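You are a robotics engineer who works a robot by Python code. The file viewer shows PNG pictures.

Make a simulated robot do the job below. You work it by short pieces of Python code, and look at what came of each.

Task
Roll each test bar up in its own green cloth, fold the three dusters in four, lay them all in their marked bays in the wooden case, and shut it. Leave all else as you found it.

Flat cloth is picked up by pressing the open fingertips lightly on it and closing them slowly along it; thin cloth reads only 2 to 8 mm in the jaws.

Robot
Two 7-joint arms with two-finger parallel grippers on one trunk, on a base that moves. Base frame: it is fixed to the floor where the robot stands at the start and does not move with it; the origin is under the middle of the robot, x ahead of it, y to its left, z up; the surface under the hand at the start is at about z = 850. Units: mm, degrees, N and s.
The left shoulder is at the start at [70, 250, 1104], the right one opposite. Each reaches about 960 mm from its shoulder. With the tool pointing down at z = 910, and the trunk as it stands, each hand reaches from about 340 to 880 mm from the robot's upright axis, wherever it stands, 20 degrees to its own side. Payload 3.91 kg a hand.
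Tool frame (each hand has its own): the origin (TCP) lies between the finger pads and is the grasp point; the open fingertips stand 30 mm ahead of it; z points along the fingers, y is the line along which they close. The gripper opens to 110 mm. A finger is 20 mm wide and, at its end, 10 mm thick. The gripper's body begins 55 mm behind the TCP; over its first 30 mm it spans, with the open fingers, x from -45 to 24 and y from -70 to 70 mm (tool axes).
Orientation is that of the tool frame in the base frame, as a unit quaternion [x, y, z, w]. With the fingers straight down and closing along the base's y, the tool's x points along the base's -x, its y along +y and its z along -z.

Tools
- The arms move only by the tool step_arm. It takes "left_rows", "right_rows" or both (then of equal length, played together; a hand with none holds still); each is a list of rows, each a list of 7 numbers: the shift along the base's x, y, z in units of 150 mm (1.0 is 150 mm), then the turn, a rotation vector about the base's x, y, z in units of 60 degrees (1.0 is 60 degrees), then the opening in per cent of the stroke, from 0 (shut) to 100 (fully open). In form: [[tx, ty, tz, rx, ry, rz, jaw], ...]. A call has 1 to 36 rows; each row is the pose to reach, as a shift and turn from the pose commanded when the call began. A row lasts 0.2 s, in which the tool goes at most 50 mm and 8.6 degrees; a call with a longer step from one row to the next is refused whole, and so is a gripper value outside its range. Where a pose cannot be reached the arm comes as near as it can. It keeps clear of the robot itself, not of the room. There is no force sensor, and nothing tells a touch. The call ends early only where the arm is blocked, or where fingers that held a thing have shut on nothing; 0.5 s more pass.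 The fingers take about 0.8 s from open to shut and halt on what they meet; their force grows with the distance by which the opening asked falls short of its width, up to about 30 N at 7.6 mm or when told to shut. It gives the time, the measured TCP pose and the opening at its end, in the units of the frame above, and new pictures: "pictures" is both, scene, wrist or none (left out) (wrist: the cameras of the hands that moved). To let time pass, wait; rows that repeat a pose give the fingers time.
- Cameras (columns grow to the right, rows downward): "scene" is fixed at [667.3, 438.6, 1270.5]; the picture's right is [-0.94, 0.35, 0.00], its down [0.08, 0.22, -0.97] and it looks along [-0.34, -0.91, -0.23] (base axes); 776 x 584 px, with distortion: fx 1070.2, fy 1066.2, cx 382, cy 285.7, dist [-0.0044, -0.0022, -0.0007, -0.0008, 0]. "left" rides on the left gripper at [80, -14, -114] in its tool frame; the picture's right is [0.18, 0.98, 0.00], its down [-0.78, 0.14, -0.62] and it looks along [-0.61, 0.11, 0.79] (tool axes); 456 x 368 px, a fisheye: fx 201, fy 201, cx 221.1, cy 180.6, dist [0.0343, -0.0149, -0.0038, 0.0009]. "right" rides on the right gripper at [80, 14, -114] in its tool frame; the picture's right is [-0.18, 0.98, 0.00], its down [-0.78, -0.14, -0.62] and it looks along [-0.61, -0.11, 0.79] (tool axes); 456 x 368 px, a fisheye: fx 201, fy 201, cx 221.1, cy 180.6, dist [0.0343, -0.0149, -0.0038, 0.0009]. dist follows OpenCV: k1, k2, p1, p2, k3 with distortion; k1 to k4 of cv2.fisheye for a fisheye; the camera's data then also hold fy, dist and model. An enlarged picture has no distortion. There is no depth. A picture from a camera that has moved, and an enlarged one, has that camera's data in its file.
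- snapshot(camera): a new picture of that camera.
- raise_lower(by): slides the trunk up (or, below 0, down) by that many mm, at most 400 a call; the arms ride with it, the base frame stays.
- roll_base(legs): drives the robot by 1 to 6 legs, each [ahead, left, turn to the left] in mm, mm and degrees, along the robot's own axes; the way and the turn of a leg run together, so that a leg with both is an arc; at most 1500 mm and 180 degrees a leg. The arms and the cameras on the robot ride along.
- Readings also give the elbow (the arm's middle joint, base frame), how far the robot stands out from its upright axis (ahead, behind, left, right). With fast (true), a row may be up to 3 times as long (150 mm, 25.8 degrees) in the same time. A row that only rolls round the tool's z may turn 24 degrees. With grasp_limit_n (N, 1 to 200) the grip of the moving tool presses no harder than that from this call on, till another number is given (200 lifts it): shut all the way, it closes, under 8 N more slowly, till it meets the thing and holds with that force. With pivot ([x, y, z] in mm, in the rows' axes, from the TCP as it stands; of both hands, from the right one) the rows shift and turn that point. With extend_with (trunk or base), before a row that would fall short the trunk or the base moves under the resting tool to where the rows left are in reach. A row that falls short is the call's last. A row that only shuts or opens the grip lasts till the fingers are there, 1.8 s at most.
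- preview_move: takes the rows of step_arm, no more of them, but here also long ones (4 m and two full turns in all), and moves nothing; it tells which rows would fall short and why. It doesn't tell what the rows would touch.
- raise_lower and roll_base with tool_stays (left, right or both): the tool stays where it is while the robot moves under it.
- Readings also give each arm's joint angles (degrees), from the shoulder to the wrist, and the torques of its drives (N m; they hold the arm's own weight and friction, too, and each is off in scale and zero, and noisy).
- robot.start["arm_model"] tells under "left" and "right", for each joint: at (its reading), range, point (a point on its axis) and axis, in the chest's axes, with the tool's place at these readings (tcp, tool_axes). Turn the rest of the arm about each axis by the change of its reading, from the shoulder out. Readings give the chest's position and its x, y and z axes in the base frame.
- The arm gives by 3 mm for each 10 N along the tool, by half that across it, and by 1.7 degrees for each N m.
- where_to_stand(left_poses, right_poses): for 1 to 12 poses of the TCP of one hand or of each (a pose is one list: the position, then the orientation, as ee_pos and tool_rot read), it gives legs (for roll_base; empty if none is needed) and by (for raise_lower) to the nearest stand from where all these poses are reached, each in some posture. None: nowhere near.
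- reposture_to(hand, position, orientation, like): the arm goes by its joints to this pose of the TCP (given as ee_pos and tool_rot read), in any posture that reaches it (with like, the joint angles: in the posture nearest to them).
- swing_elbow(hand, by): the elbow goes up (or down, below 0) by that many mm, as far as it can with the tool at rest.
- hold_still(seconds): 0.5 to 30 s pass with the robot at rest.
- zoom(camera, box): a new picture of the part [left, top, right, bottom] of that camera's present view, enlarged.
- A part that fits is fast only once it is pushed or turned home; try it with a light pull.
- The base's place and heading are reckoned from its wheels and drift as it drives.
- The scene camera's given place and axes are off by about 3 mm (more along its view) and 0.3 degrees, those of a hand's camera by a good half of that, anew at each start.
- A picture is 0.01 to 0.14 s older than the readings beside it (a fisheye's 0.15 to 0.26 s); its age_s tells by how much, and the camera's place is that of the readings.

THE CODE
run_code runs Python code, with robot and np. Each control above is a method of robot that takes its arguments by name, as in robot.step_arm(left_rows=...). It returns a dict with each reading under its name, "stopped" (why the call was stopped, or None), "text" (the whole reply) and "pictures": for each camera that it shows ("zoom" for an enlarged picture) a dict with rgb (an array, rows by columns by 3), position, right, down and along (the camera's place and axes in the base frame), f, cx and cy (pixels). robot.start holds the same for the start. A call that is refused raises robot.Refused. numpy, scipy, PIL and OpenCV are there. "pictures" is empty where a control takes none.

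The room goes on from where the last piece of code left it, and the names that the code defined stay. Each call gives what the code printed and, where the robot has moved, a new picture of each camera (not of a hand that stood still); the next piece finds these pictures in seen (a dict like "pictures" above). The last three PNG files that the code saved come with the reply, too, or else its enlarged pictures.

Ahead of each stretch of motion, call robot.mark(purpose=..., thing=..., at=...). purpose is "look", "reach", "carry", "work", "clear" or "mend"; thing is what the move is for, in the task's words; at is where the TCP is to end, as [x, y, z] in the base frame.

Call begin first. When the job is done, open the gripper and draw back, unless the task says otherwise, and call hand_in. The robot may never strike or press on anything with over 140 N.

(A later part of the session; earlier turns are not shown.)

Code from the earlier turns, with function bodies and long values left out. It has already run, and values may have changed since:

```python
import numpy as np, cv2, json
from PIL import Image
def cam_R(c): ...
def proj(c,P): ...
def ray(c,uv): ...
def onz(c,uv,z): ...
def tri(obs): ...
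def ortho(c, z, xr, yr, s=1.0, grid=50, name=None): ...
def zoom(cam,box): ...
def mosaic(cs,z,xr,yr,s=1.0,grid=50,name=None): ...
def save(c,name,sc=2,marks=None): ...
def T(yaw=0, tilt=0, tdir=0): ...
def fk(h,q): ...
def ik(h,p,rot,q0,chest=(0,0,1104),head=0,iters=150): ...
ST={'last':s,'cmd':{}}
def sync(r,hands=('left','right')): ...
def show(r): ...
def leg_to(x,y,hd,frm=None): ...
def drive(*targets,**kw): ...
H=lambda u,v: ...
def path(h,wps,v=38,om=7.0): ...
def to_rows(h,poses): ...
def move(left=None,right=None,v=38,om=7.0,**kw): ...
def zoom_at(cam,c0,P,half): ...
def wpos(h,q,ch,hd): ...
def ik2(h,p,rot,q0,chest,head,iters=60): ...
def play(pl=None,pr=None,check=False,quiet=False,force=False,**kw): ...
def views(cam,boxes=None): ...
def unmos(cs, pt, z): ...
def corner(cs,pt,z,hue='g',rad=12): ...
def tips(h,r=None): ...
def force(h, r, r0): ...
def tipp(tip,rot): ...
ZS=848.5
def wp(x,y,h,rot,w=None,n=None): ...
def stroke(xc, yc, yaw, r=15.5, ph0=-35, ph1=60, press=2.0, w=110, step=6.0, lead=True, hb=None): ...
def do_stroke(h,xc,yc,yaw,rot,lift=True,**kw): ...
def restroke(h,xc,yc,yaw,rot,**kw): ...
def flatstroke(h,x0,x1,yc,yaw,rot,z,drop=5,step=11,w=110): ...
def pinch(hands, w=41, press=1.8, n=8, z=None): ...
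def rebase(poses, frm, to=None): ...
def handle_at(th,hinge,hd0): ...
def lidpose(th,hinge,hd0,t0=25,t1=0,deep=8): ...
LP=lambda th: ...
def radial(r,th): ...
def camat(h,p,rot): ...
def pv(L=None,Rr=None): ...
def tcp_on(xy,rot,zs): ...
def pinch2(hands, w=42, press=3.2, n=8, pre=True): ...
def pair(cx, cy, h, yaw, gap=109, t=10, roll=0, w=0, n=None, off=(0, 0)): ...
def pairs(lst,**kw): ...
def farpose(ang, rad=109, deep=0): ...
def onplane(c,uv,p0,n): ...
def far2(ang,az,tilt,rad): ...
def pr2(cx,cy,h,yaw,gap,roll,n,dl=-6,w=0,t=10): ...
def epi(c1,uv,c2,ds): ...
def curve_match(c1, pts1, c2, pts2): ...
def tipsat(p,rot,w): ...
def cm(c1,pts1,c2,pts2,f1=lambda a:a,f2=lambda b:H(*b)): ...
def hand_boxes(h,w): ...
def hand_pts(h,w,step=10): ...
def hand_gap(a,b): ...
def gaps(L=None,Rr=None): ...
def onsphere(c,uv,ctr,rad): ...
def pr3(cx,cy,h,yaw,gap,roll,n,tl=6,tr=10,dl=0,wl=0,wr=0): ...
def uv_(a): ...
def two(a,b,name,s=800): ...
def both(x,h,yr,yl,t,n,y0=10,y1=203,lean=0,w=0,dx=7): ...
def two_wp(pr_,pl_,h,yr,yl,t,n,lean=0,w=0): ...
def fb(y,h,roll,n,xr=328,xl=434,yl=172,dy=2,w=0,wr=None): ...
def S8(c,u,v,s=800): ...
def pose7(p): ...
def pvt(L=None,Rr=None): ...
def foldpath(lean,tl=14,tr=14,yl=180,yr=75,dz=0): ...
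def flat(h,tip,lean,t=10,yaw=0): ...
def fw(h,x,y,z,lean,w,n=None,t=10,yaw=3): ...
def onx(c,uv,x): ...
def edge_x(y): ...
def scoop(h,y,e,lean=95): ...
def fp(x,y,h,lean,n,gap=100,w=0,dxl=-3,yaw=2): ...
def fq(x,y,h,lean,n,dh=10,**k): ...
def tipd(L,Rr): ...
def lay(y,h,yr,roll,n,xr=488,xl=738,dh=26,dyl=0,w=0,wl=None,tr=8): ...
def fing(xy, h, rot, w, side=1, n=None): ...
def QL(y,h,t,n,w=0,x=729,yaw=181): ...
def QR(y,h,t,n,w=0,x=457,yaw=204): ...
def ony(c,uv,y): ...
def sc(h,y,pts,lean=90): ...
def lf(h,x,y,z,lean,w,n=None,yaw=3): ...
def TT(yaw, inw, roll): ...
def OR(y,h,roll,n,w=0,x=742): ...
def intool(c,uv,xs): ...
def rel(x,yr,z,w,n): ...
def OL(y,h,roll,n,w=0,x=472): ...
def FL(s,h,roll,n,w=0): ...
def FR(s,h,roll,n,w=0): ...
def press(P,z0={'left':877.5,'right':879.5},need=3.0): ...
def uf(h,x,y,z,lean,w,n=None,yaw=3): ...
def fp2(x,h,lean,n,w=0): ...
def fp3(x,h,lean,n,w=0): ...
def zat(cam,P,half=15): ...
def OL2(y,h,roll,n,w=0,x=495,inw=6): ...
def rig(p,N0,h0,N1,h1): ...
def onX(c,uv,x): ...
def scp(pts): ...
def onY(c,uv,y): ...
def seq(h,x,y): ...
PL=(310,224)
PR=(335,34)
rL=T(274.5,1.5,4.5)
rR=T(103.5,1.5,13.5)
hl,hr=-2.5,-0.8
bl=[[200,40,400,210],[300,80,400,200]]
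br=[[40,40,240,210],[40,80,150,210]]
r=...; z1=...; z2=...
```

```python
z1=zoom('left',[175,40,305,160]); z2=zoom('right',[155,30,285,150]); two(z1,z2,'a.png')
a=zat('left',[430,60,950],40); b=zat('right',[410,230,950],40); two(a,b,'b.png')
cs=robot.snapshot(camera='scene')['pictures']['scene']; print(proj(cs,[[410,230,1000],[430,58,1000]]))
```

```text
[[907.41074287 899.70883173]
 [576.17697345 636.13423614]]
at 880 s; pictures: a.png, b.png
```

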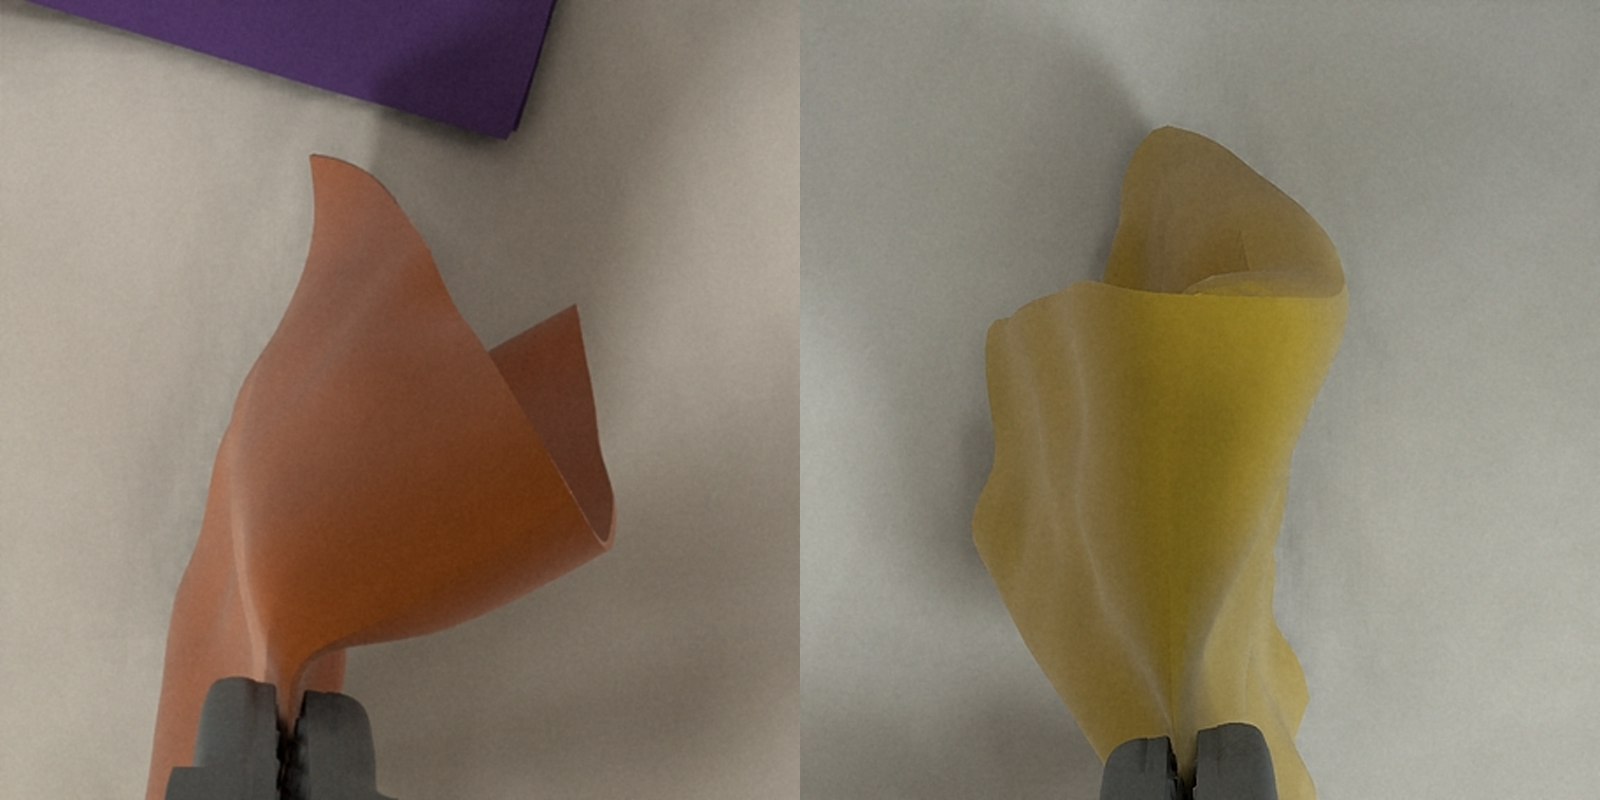

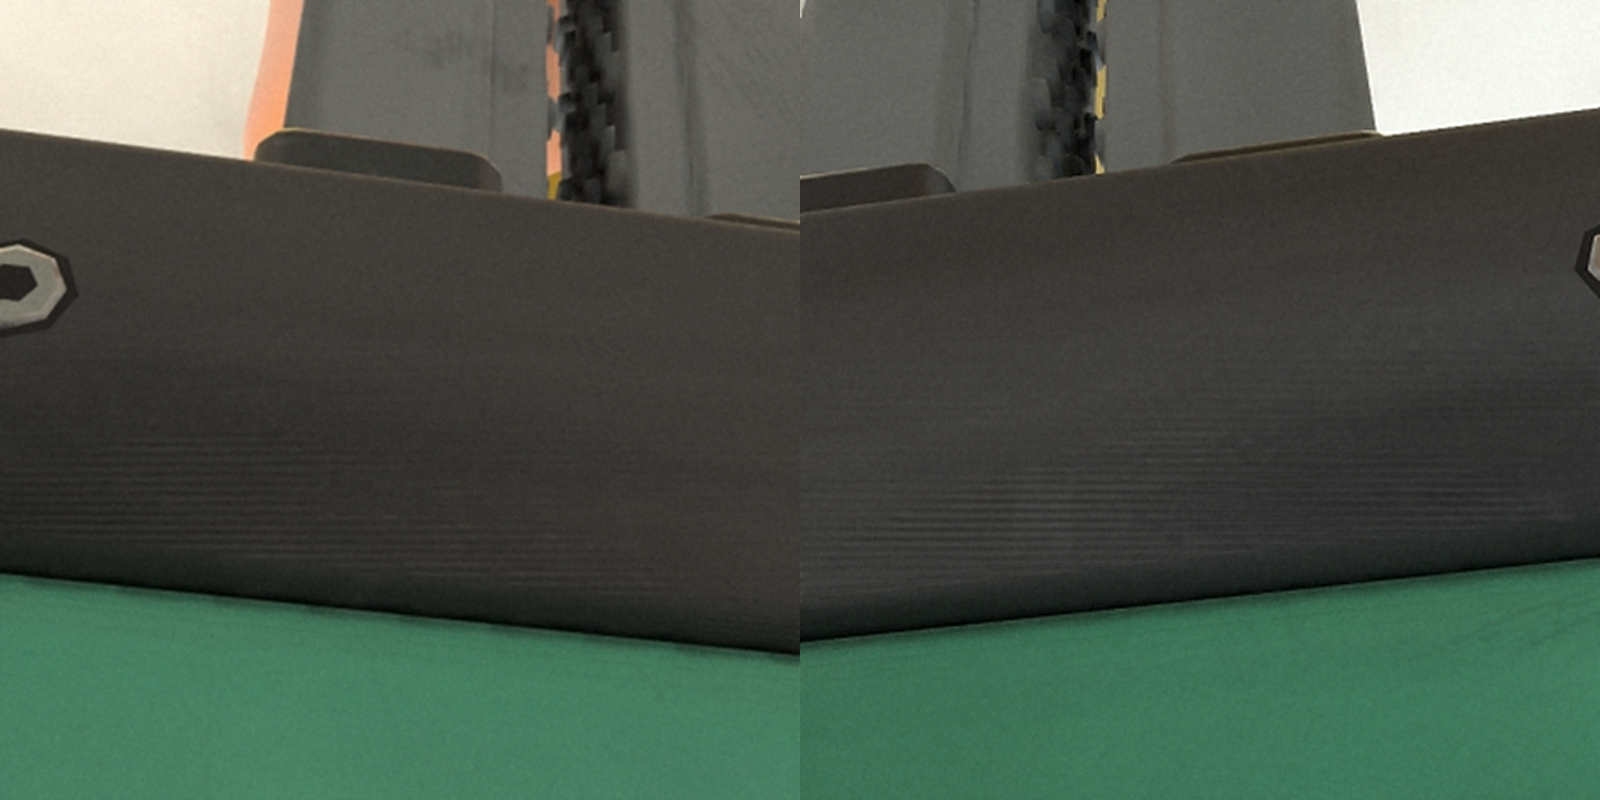

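```python
L=[wp(385,232,265,T(274,0,0),0,5)]; Rr=[wp(405,30,265,T(94,0,0),0,5)]
print(pvt(L,Rr),min(gaps(L,Rr)))
if pvt(L,Rr)=='OK' and min(gaps(L,Rr))>20:
    r=move(left=L,right=Rr,quiet=True)
    r=drive((-120,-200,3.6))
cs=robot.snapshot(camera='scene')['pictures']['scene']; save(cs,'a.png',2)
```

```text
OK 84
t 884.2 stopped None base [-116.5, -205.8, 3.8] chest z 1266.3
  left [513.0, -16.8, 1144.0] err [0. 0. 0.] rot err 0.0 w 3.0 q [87, 32, -75, 89, 87, -103, -32] elb [275, 260, 1252]
  right [534.6, -218.0, 1144.1] err [0. 0. 0.] rot err 0.0 w 3.0 q [89, 19, -78, 82, 87, -101, -29] elb [360, -541, 1265]
at 884 s; pictures: scene, right, left, a.png
```

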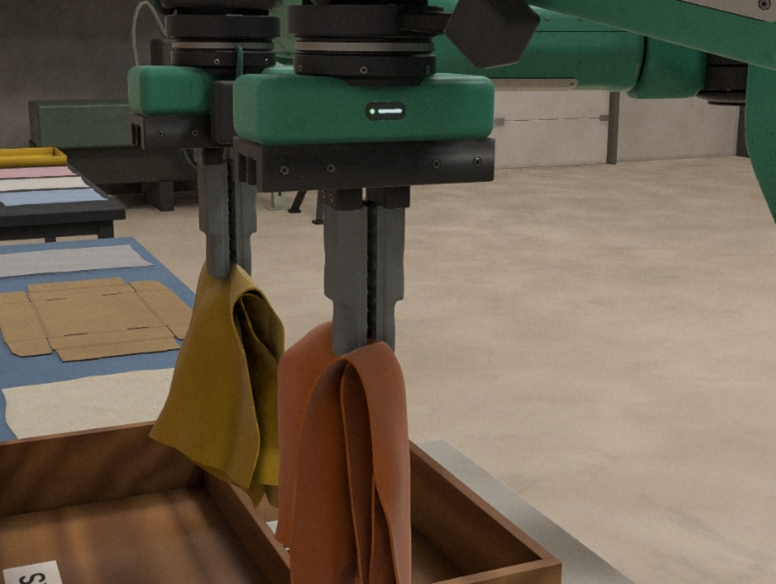

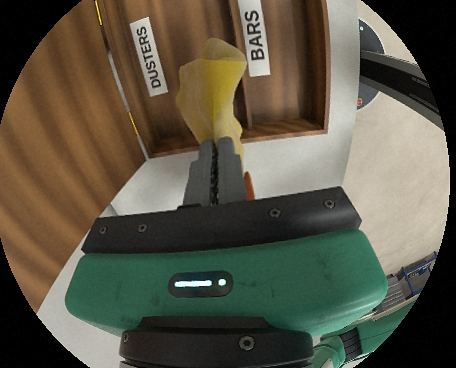

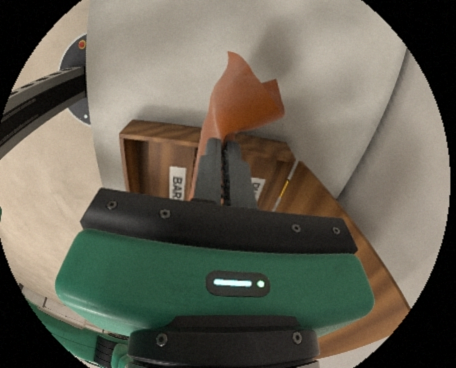

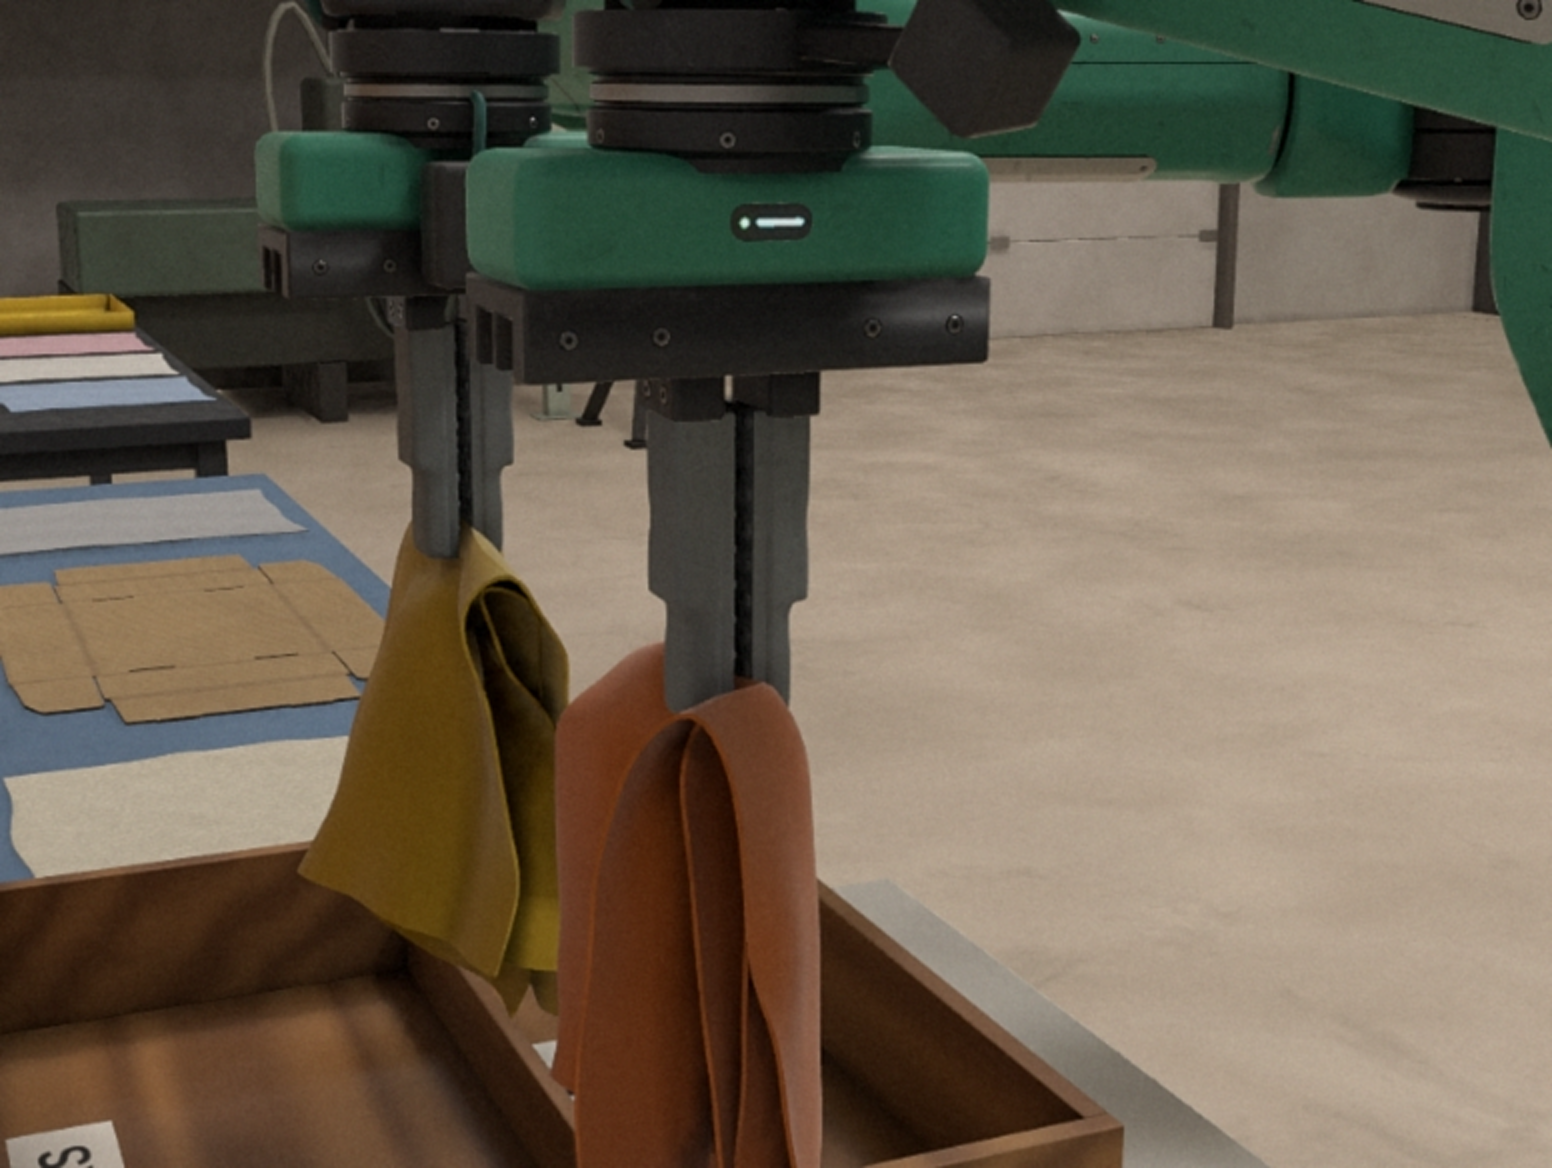

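```python
br=[[90,0,220,170],[220,0,345,150],[110,100,340,175]]; bl=[[110,110,310,215]]
VR=views('right',br); m2=mosaic(VR,920,(300,780),(-560,-80),1.8,50,'a.png'); m1=mosaic(views('left',bl),920,(300,780),(-560,-80),1.8,50,'b.png')
```

```text
at 887 s; pictures: a.png, b.png
```

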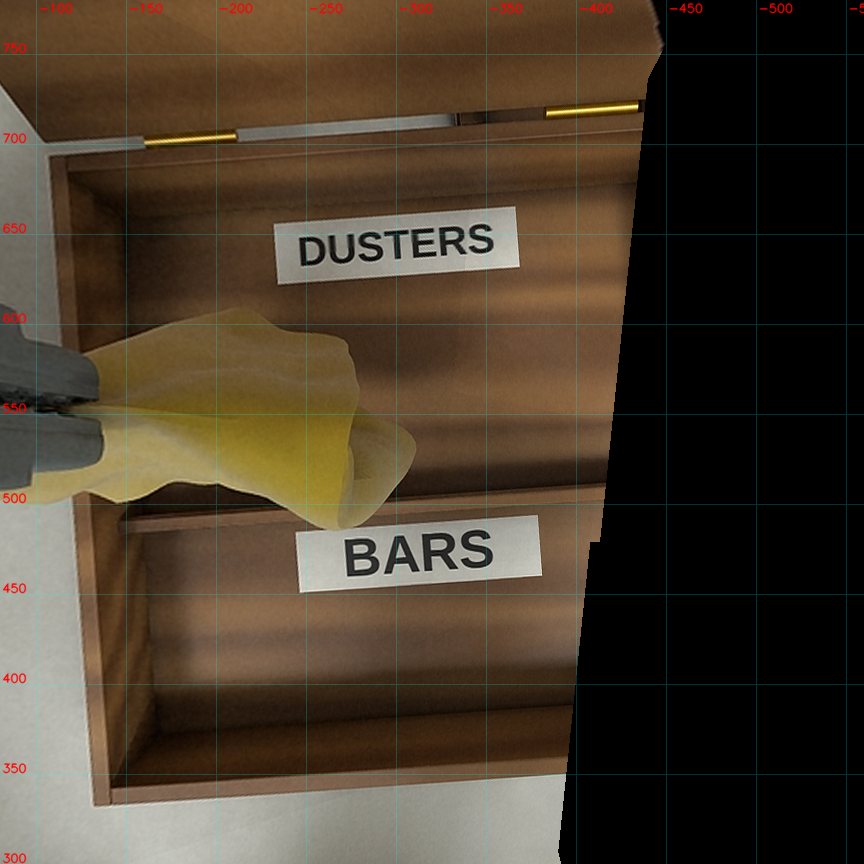

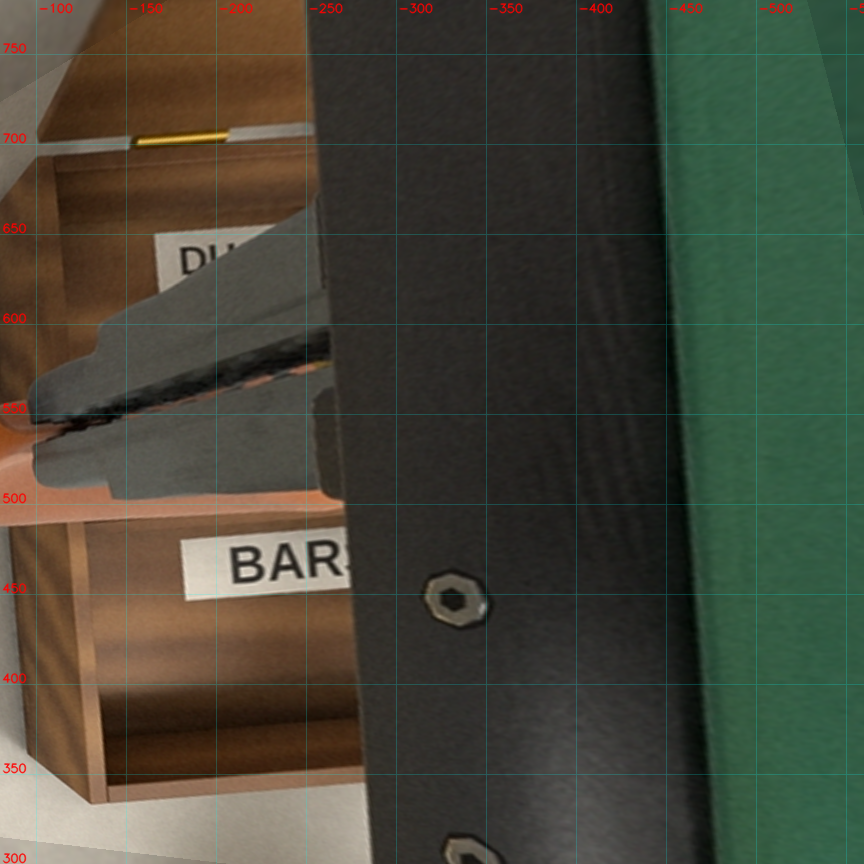

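```python
import inspect
print(ST['cmd'])
s=robot.snapshot(camera='scene')
from PIL import Image
Image.fromarray(s['pictures']['scene']['rgb']).save('s.png')
```

```text
{'left': [array([ 513. ,  -16.8, 1144. ]), Rotation.from_matrix(array([[-7.49121479e-02,  9.97190132e-01, -1.06032764e-04],
                            [ 9.97186131e-01,  7.49121479e-02,  2.82687350e-03],
                            [ 2.82687350e-03,  1.06032764e-04, -9.99995999e-01]])), np.float64(0.0)], 'right': [array([ 534.6, -218. , 1144.1]), Rotation.from_matrix(array([[ 0.07492063, -0.99718115,  0.00408123],
                            [-0.99718115, -0.07490262,  0.00439933],
                            [-0.00408123, -0.00439933, -0.99998199]])), np.float64(0.0)]}
at 887 s; pictures: s.png
```

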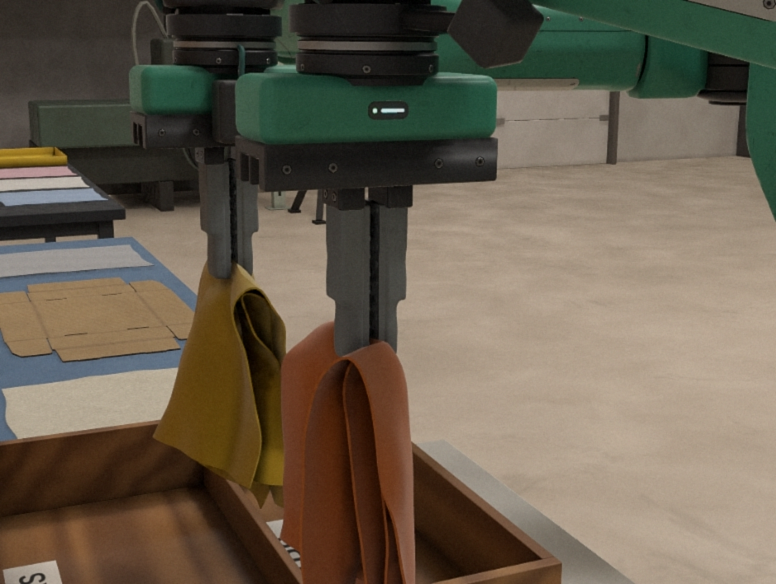

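```python
a=robot.snapshot(camera='left')['pictures']['left']; b=robot.snapshot(camera='right')['pictures']['right']
im=np.hstack([a['rgb'],b['rgb']])
Image.fromarray(im).resize((1824,736),Image.LANCZOS).save('h.png')
```

```text
at 887 s; pictures: h.png
```

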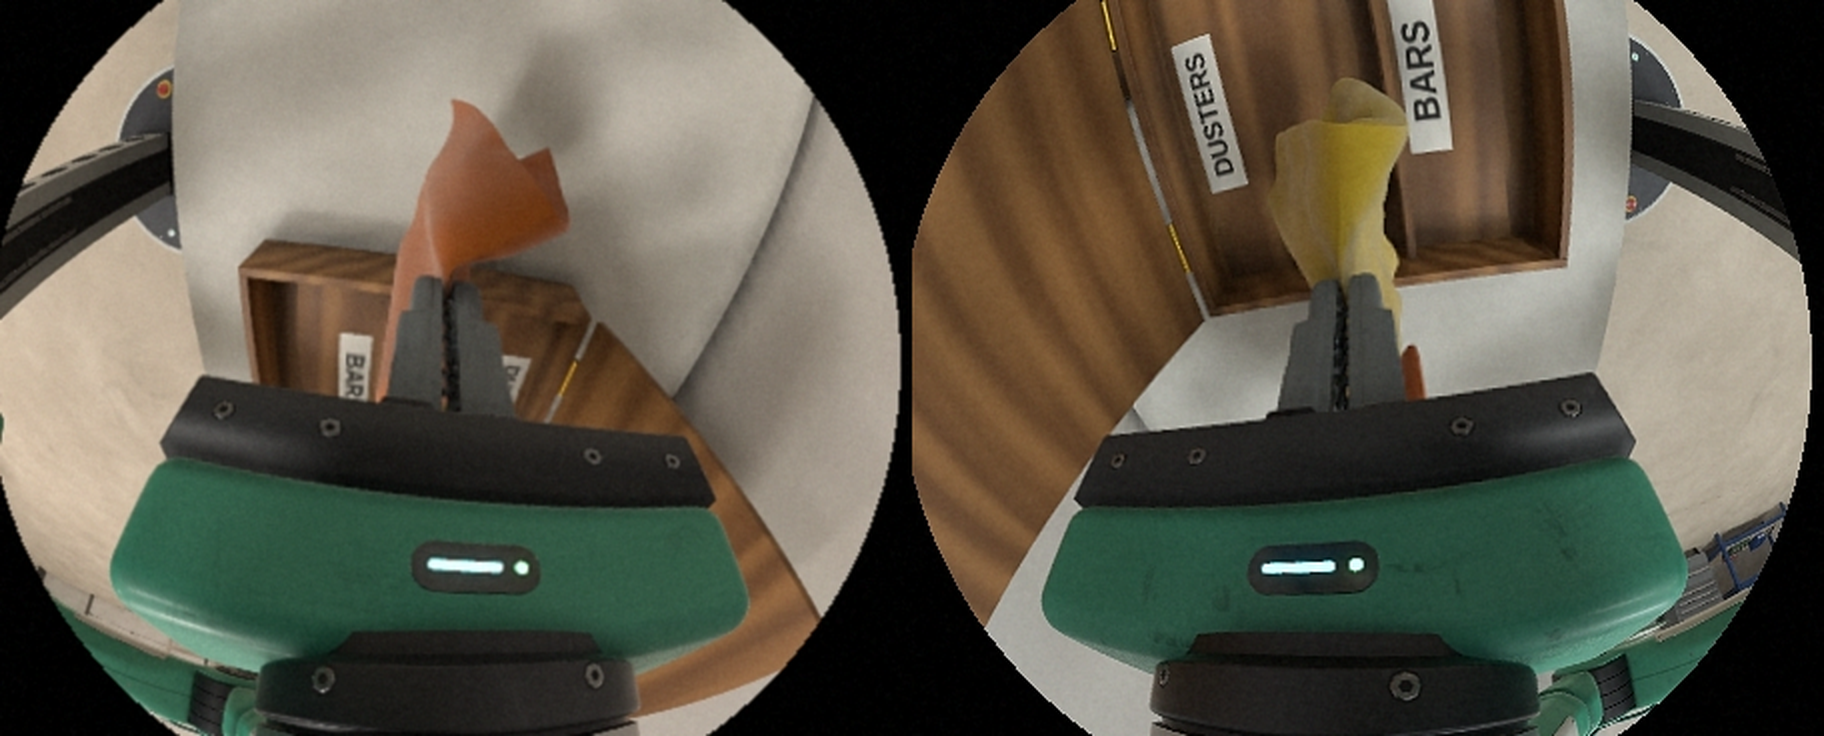

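```python
robot.mark(purpose='carry',thing='folded yellow duster',at=[594,-200,1100])
r=drive((25,-255,3.8),tool_stays='both')
L=[([530,45,1144],T(363.8),0,None)]
Rr=[([594,-200,1110],T(3.8),0,None)]
g=gaps(L,Rr); p=pvt(L,Rr); print(min(g),p)
if min(g)>20 and p=='OK': r=move(left=L,right=Rr,om=6)
```

```text
t 890.3 stopped None base [27.9, -260.2, 3.5] chest z 1268.9
  left [513.4, -18.7, 1144.0] err [0. 0. 0.] rot err 0.0 w 3.0 q [83, 48, -71, 118, 92, -104, -20] elb [341, 298, 1243]
  right [534.2, -220.0, 1144.6] err [0. 0. 0.] rot err 0.0 w 3.0 q [88, 18, -77, 103, 90, -102, -5] elb [503, -583, 1258]
93 OK
t 894.5 stopped None base [27.8, -260.2, 3.5] chest z 1268.4
  left [530.2, 43.7, 1144.3] err [ 0.2 -1.3  0.3] rot err 0.3 w 2.9 q [87, 56, -75, 114, 93, -102, 59] elb [302, 328, 1260]
  right [593.3, -201.5, 1109.6] err [-0.7 -1.5 -0.4] rot err 0.3 w 3.0 q [88, 14, -83, 92, 88, -97, 76] elb [506, -561, 1258]
at 895 s; pictures: scene, right, left
```

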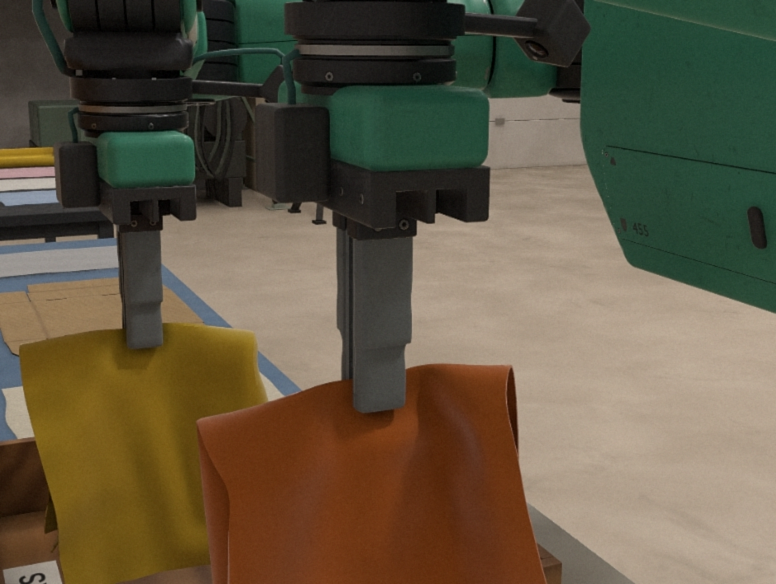

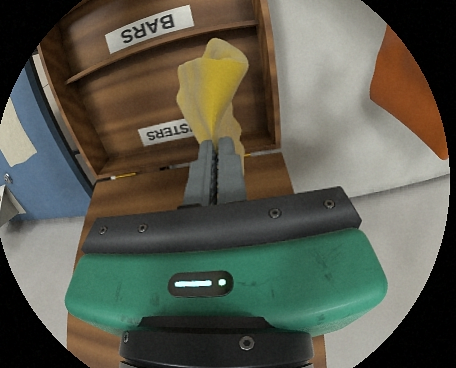

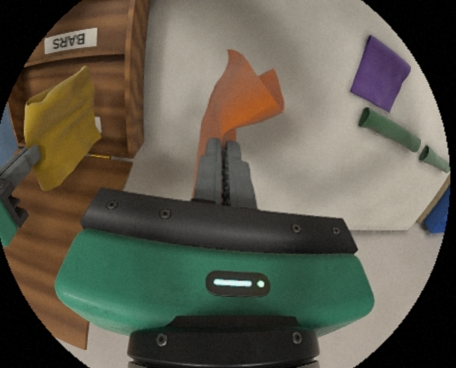

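```python
V=views('right',[[40,0,200,130],[170,0,330,130],[40,70,200,200],[170,70,330,200]])
mosaic(V,920,(300,760),(-560,-60),1.8,50,'a.png')
zl=zoom('left',[0,50,150,200]); zr=zoom('right',[140,20,300,180])
two(zl,zr,'b.png')
sc=robot.snapshot(camera='scene')['pictures']['scene']
for uv in [(20,345),(258,328),(45,530),(60,580),(143,348)]:
    print(uv,onY(sc,*uv,-200).round(0) if True else 0)
```

```text
Traceback (most recent call last):
  File "code372", line 7, in <module>
    print(uv,onY(sc,*uv,-200).round(0) if True else 0)
             ~~~^^^^^^^^^^^^^
TypeError: onY() takes 3 positional arguments but 4 were given
at 896 s; pictures: a.png, b.png
```

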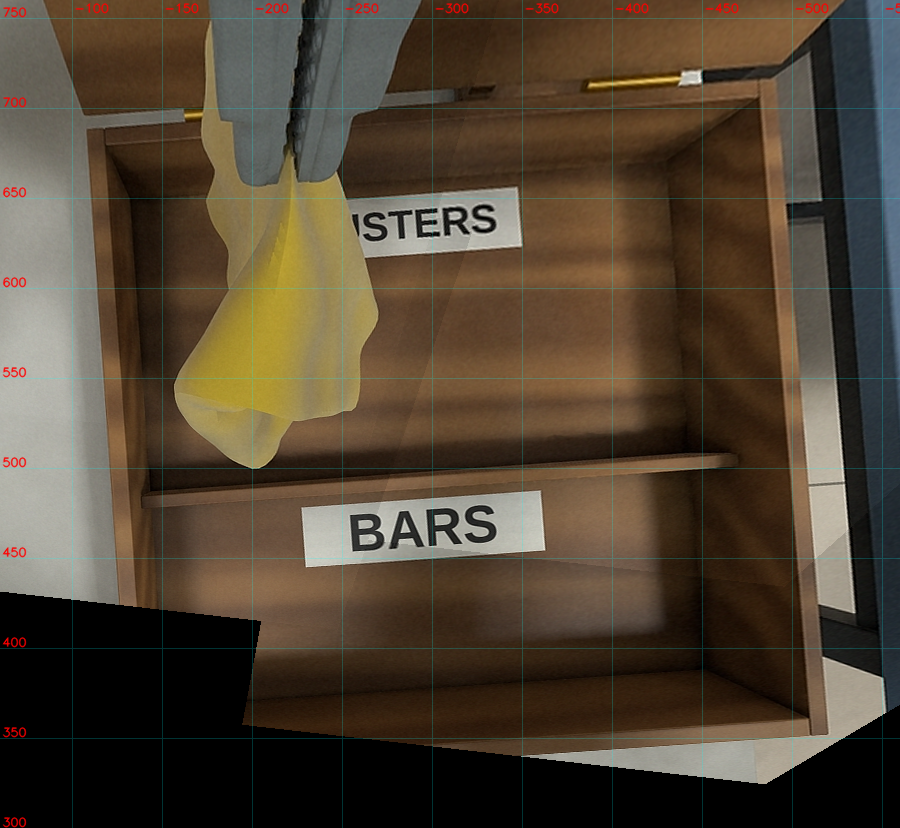

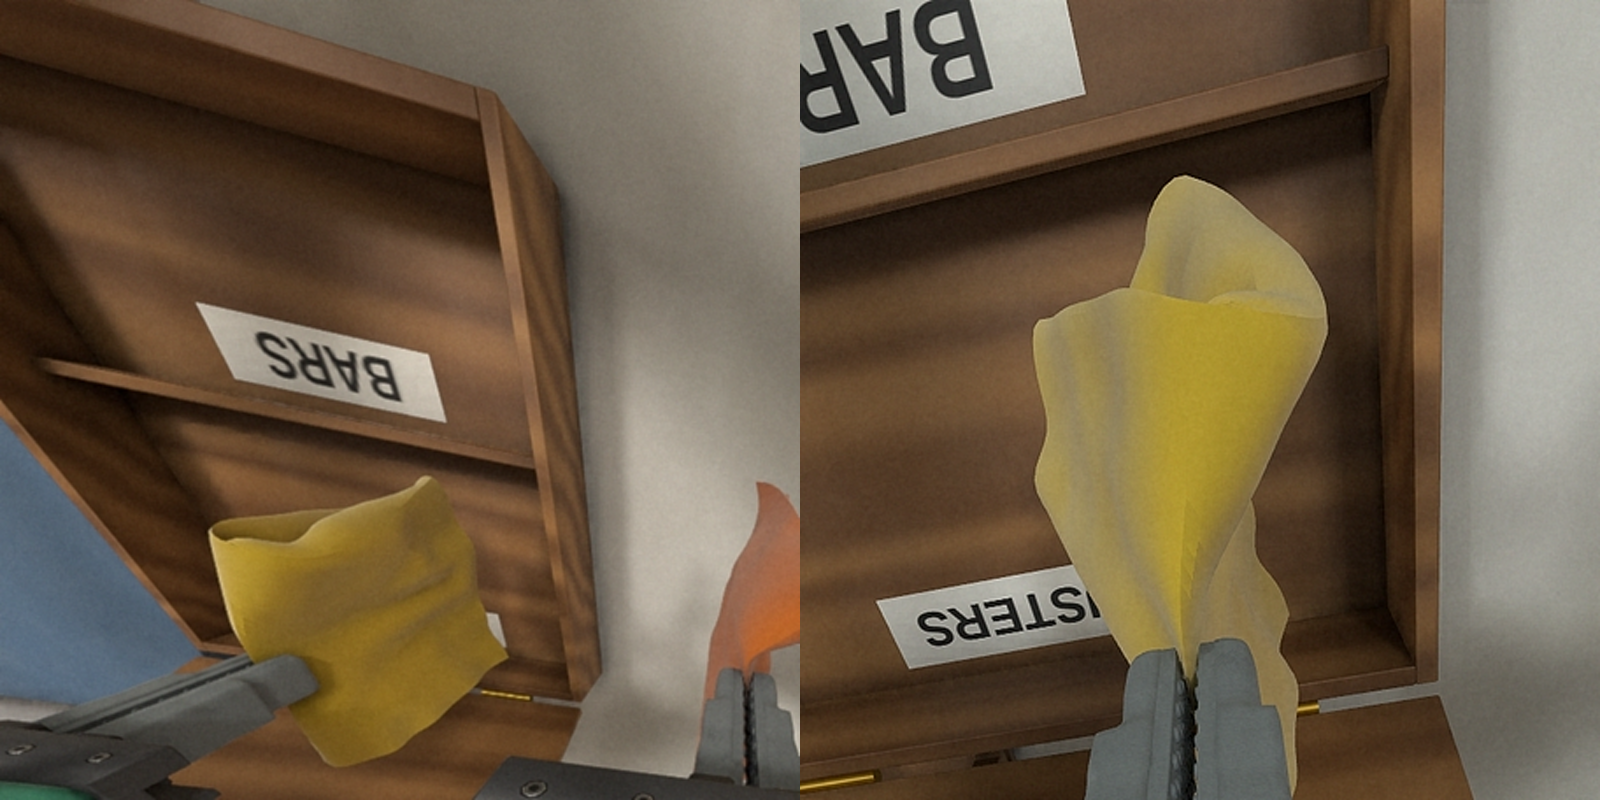

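```python
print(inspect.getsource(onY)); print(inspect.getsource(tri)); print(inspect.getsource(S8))
for uv in [(20,345),(258,328),(45,530),(60,580),(143,348),(268,400)]:
    print(uv,onY(sc,uv,-200).round(0))
print(sc['position'])
for uv in [(197,420),(512,367),(520,470),(545,580),(215,584),(380,410)]:
    print('or',uv,onY(sc,uv,45).round(0))
# triangulate near bottom corner of yellow
print(tri([zl,zr],[S8(zl,428,478),S8(zr,1185-800,177)]))
```

```text
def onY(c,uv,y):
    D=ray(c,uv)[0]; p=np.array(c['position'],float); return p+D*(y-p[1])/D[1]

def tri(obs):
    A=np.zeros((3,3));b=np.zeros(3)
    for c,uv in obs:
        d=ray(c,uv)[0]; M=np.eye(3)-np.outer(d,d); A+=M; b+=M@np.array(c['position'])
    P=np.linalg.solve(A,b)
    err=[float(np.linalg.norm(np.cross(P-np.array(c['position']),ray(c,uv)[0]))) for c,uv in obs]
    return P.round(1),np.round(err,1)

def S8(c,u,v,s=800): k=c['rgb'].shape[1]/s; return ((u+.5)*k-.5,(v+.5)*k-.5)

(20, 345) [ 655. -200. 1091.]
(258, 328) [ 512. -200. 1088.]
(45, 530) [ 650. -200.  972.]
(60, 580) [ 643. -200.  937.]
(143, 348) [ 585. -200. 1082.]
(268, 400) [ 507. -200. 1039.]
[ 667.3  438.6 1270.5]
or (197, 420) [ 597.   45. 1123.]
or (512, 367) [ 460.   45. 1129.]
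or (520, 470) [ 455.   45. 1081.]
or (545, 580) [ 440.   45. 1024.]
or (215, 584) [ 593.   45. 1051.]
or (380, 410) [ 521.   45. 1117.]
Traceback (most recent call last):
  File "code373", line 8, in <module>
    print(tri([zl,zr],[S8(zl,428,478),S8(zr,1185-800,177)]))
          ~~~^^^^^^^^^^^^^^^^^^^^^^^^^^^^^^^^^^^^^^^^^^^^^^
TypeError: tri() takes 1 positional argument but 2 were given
at 896 s; pictures: none, as the robot has not moved
```

```python
print(tri([(zl,S8(zl,428,478)),(zr,S8(zr,1185-800,177))]))
print(tri([(zl,S8(zl,505,655)),(sc,(60,584))]))
print(tri([(zl,S8(zl,210,530)),(zr,S8(zr,1035-800,325))]))
print(tri([(zl,S8(zl,335,765)),(sc,(20,345))]))
```

```text
(array([ 504.7, -198.5,  941.2]), array([3.7, 3.7]))
(array([ 641.3, -164.3,  948.8]), array([4.7, 4.7]))
(array([ 529.1, -225. , 1061.2]), array([5.9, 5.9]))
(array([ 655.3, -191.4, 1093.6]), array([0.2, 0.2]))
at 896 s; pictures: none, as the robot has not moved
```

```python
robot.mark(purpose='carry',thing='folded yellow duster',at=[614,-447,903])
def bx(y,off=10): return 588+off+(-200-y)*0.066
def tz(y,z,tilt,yaw=3.8,w=0,n=None,off=10):
    rot=T(yaw,tilt,93.8); return (tipp([bx(y,off),y,z],rot),rot,w,n)
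Rr=[tz(-190,1030,3,n=3),tz(-198,1002,6,n=2),tz(-262,982,12,n=3),tz(-330,942,14,n=4),tz(-392,900,12,n=4),tz(-430,882,10,n=3)]
g=gaps(None,Rr); p=pvt(None,Rr); print(min(g),p)
if min(g)>20 and p=='OK': r=move(right=Rr)
zl=zoom('left',[0,40,150,190]); zr=zoom('right',[150,20,350,220])
two(zl,zr,'b.png')
```

```text
102 OK
t 901.0 stopped None base [27.8, -260.2, 3.5] chest z 1269.4
  left [530.1, 43.2, 1144.4] err [ 0.1 -1.8  0.4] rot err 0.3 w 2.9 q [87, 56, -75, 114, 93, -102, 59] elb [302, 328, 1260]
  right [613.6, -436.0, 911.7] err [ 0.1 -0.8  0.2] rot err 0.3 w 3.0 q [68, 46, -86, 99, 79, -73, 52] elb [396, -764, 1165]
at 901 s; pictures: scene, right, b.png
```

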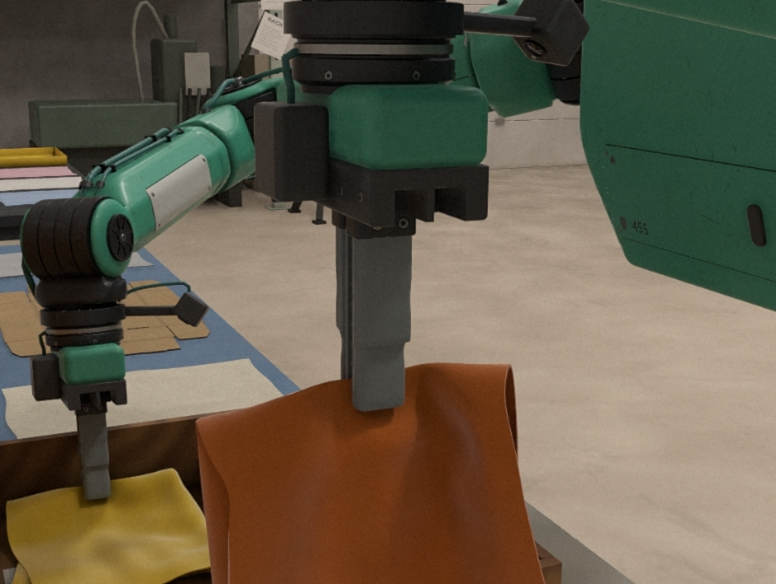

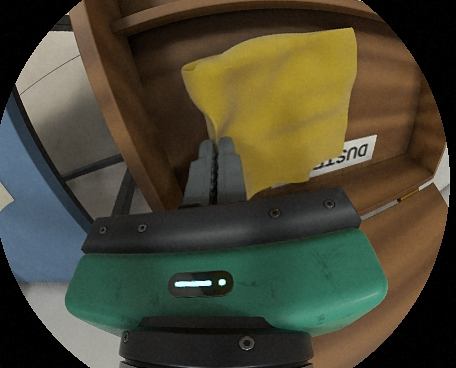

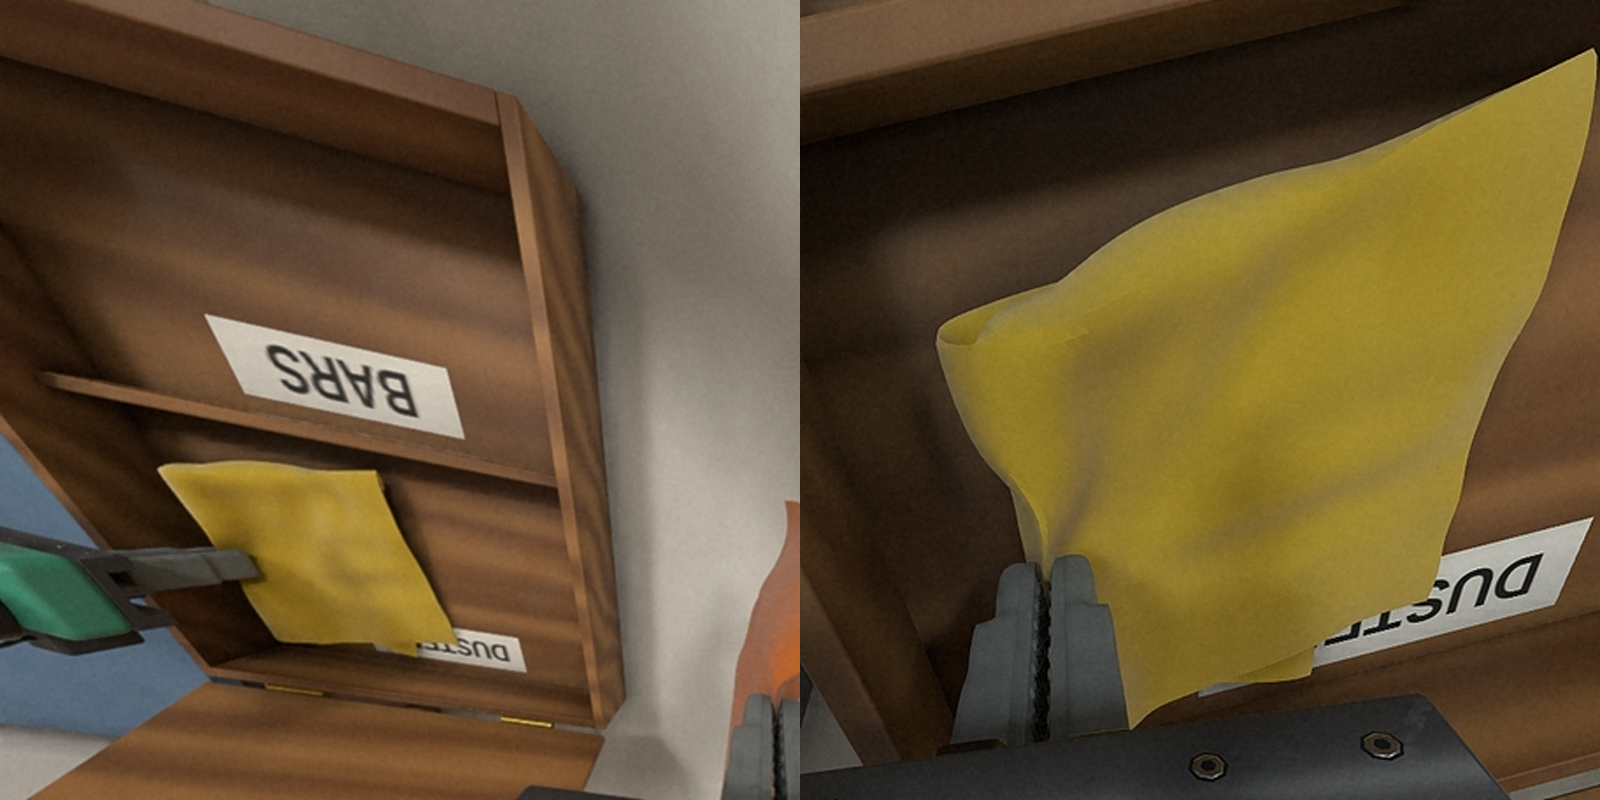

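```python
V=views('right',[[160,10,300,130],[250,10,380,130],[220,100,380,220]])
A=mosaic(V,864,(470,730),(-520,-220),2.6,50,'a.png')
zl=zoom('left',[20,110,100,190]); V2=[zl]
mosaic(V2,864,(470,730),(-520,-220),2.6,50,'b.png')
Image.fromarray(np.hstack([np.array(Image.open('a.png')),np.array(Image.open('b.png'))])).save('a.png')
zs=zoom('scene',[0,440,220,584]); two(zl,zs if False else zl,'b.png') if False else None
Image.fromarray(np.hstack([cv2.resize(zl['rgb'],(800,800),interpolation=cv2.INTER_CUBIC),cv2.resize(zs['rgb'],(1000,655),interpolation=cv2.INTER_CUBIC)[np.minimum(np.arange(800),654)]])).save('b.png')
```

```text
at 901 s; pictures: a.png, b.png
```

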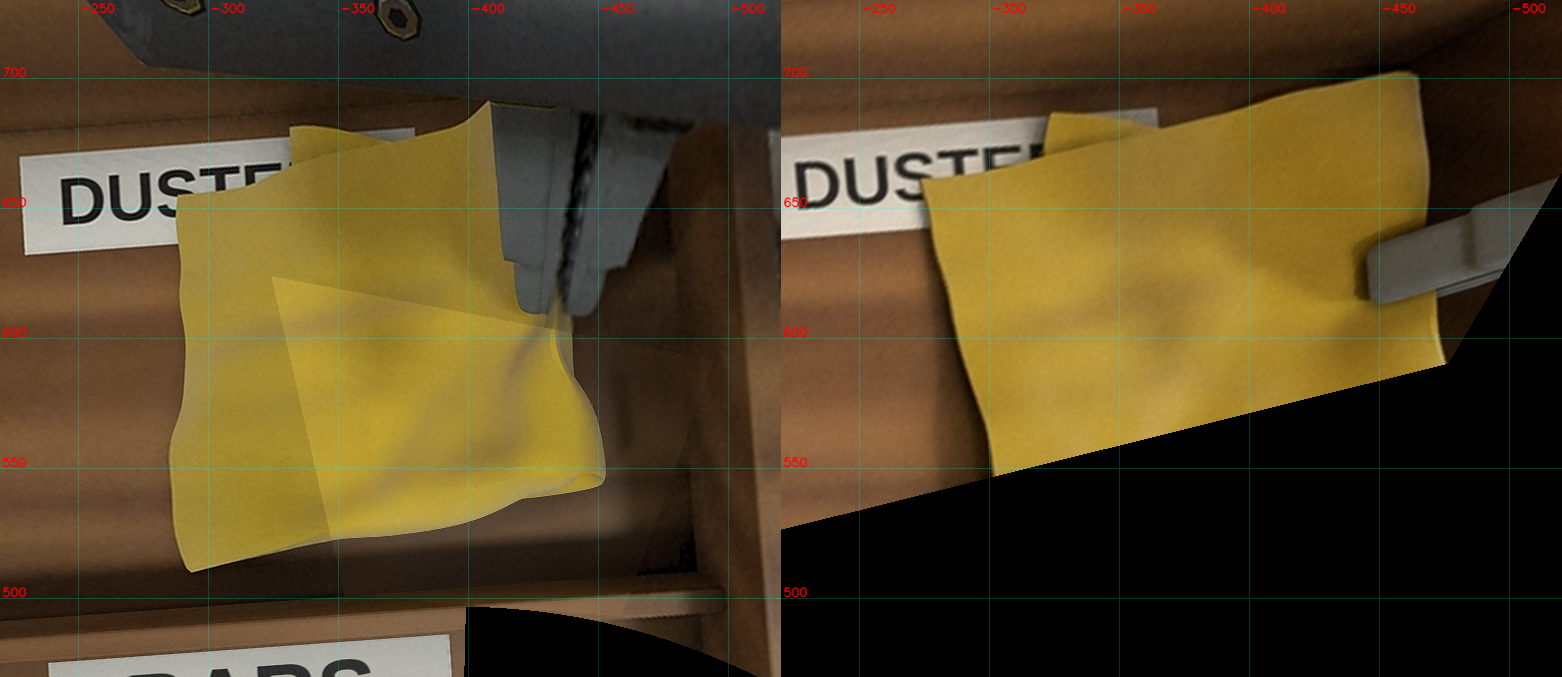

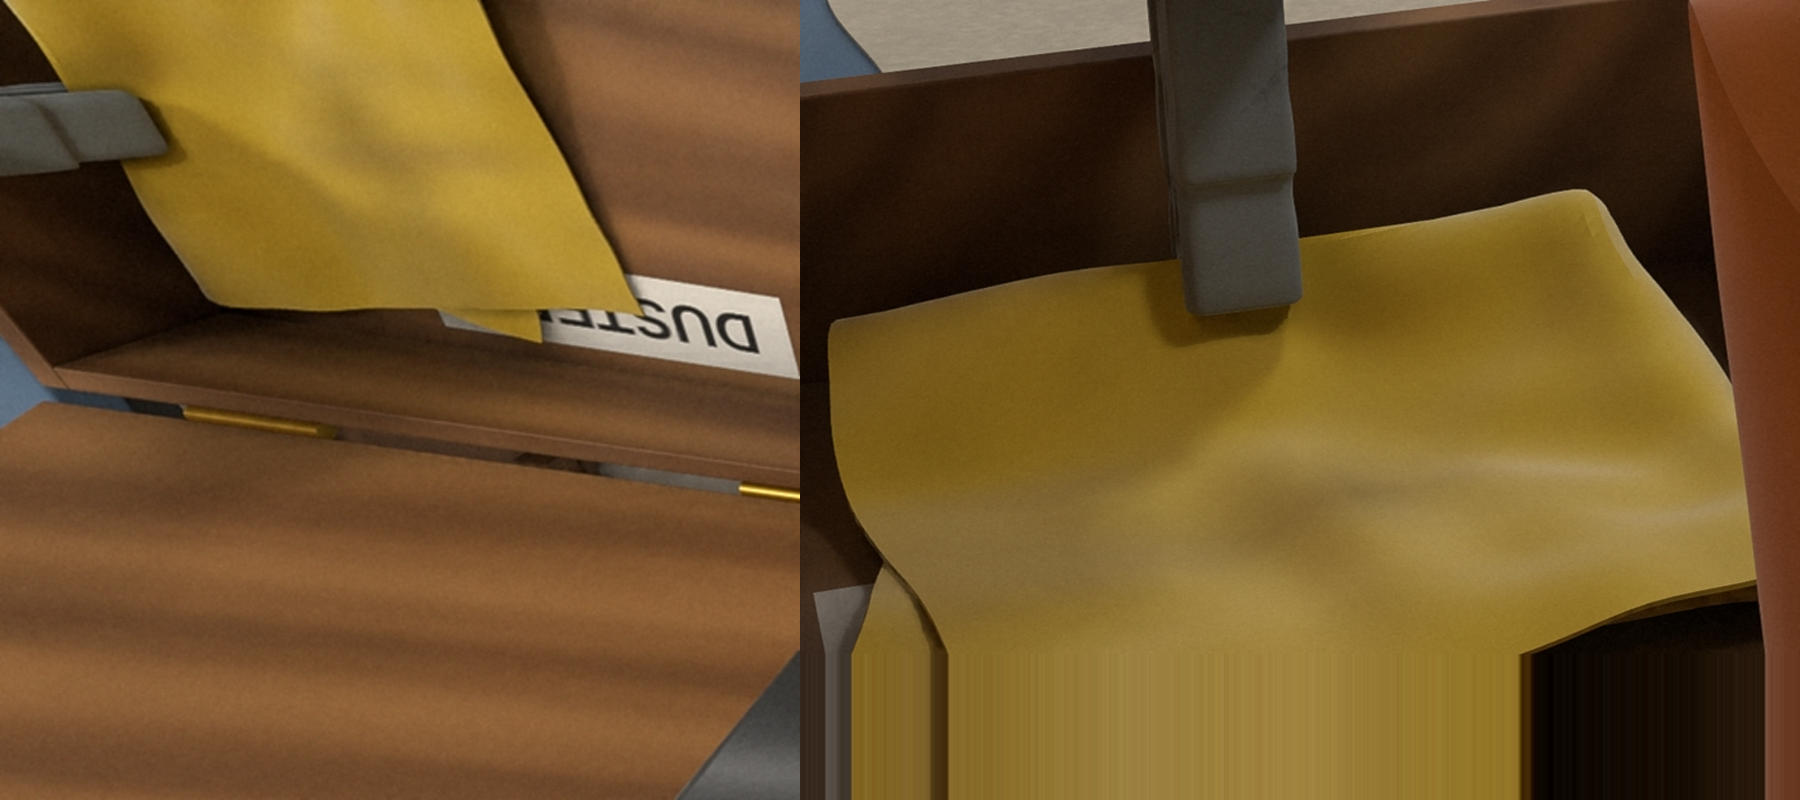

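```python
z1=zat('left',[560,-310,868],22); z2=zat('right',[530,-330,868],50)
two(z1,z2,'a.png',900)
zs=zoom('scene',[110,500,240,584]); save(zs,'b.png') if False else Image.fromarray(zs['rgb']).save('b.png')
print(tri([(z1,S8(z1,450,450,900)),(z2,S8(z2,450,450,900))]))
```

```text
(array([ 526.8, -299.7,  899.6]), array([14.6, 14.6]))
at 901 s; pictures: a.png, b.png
```

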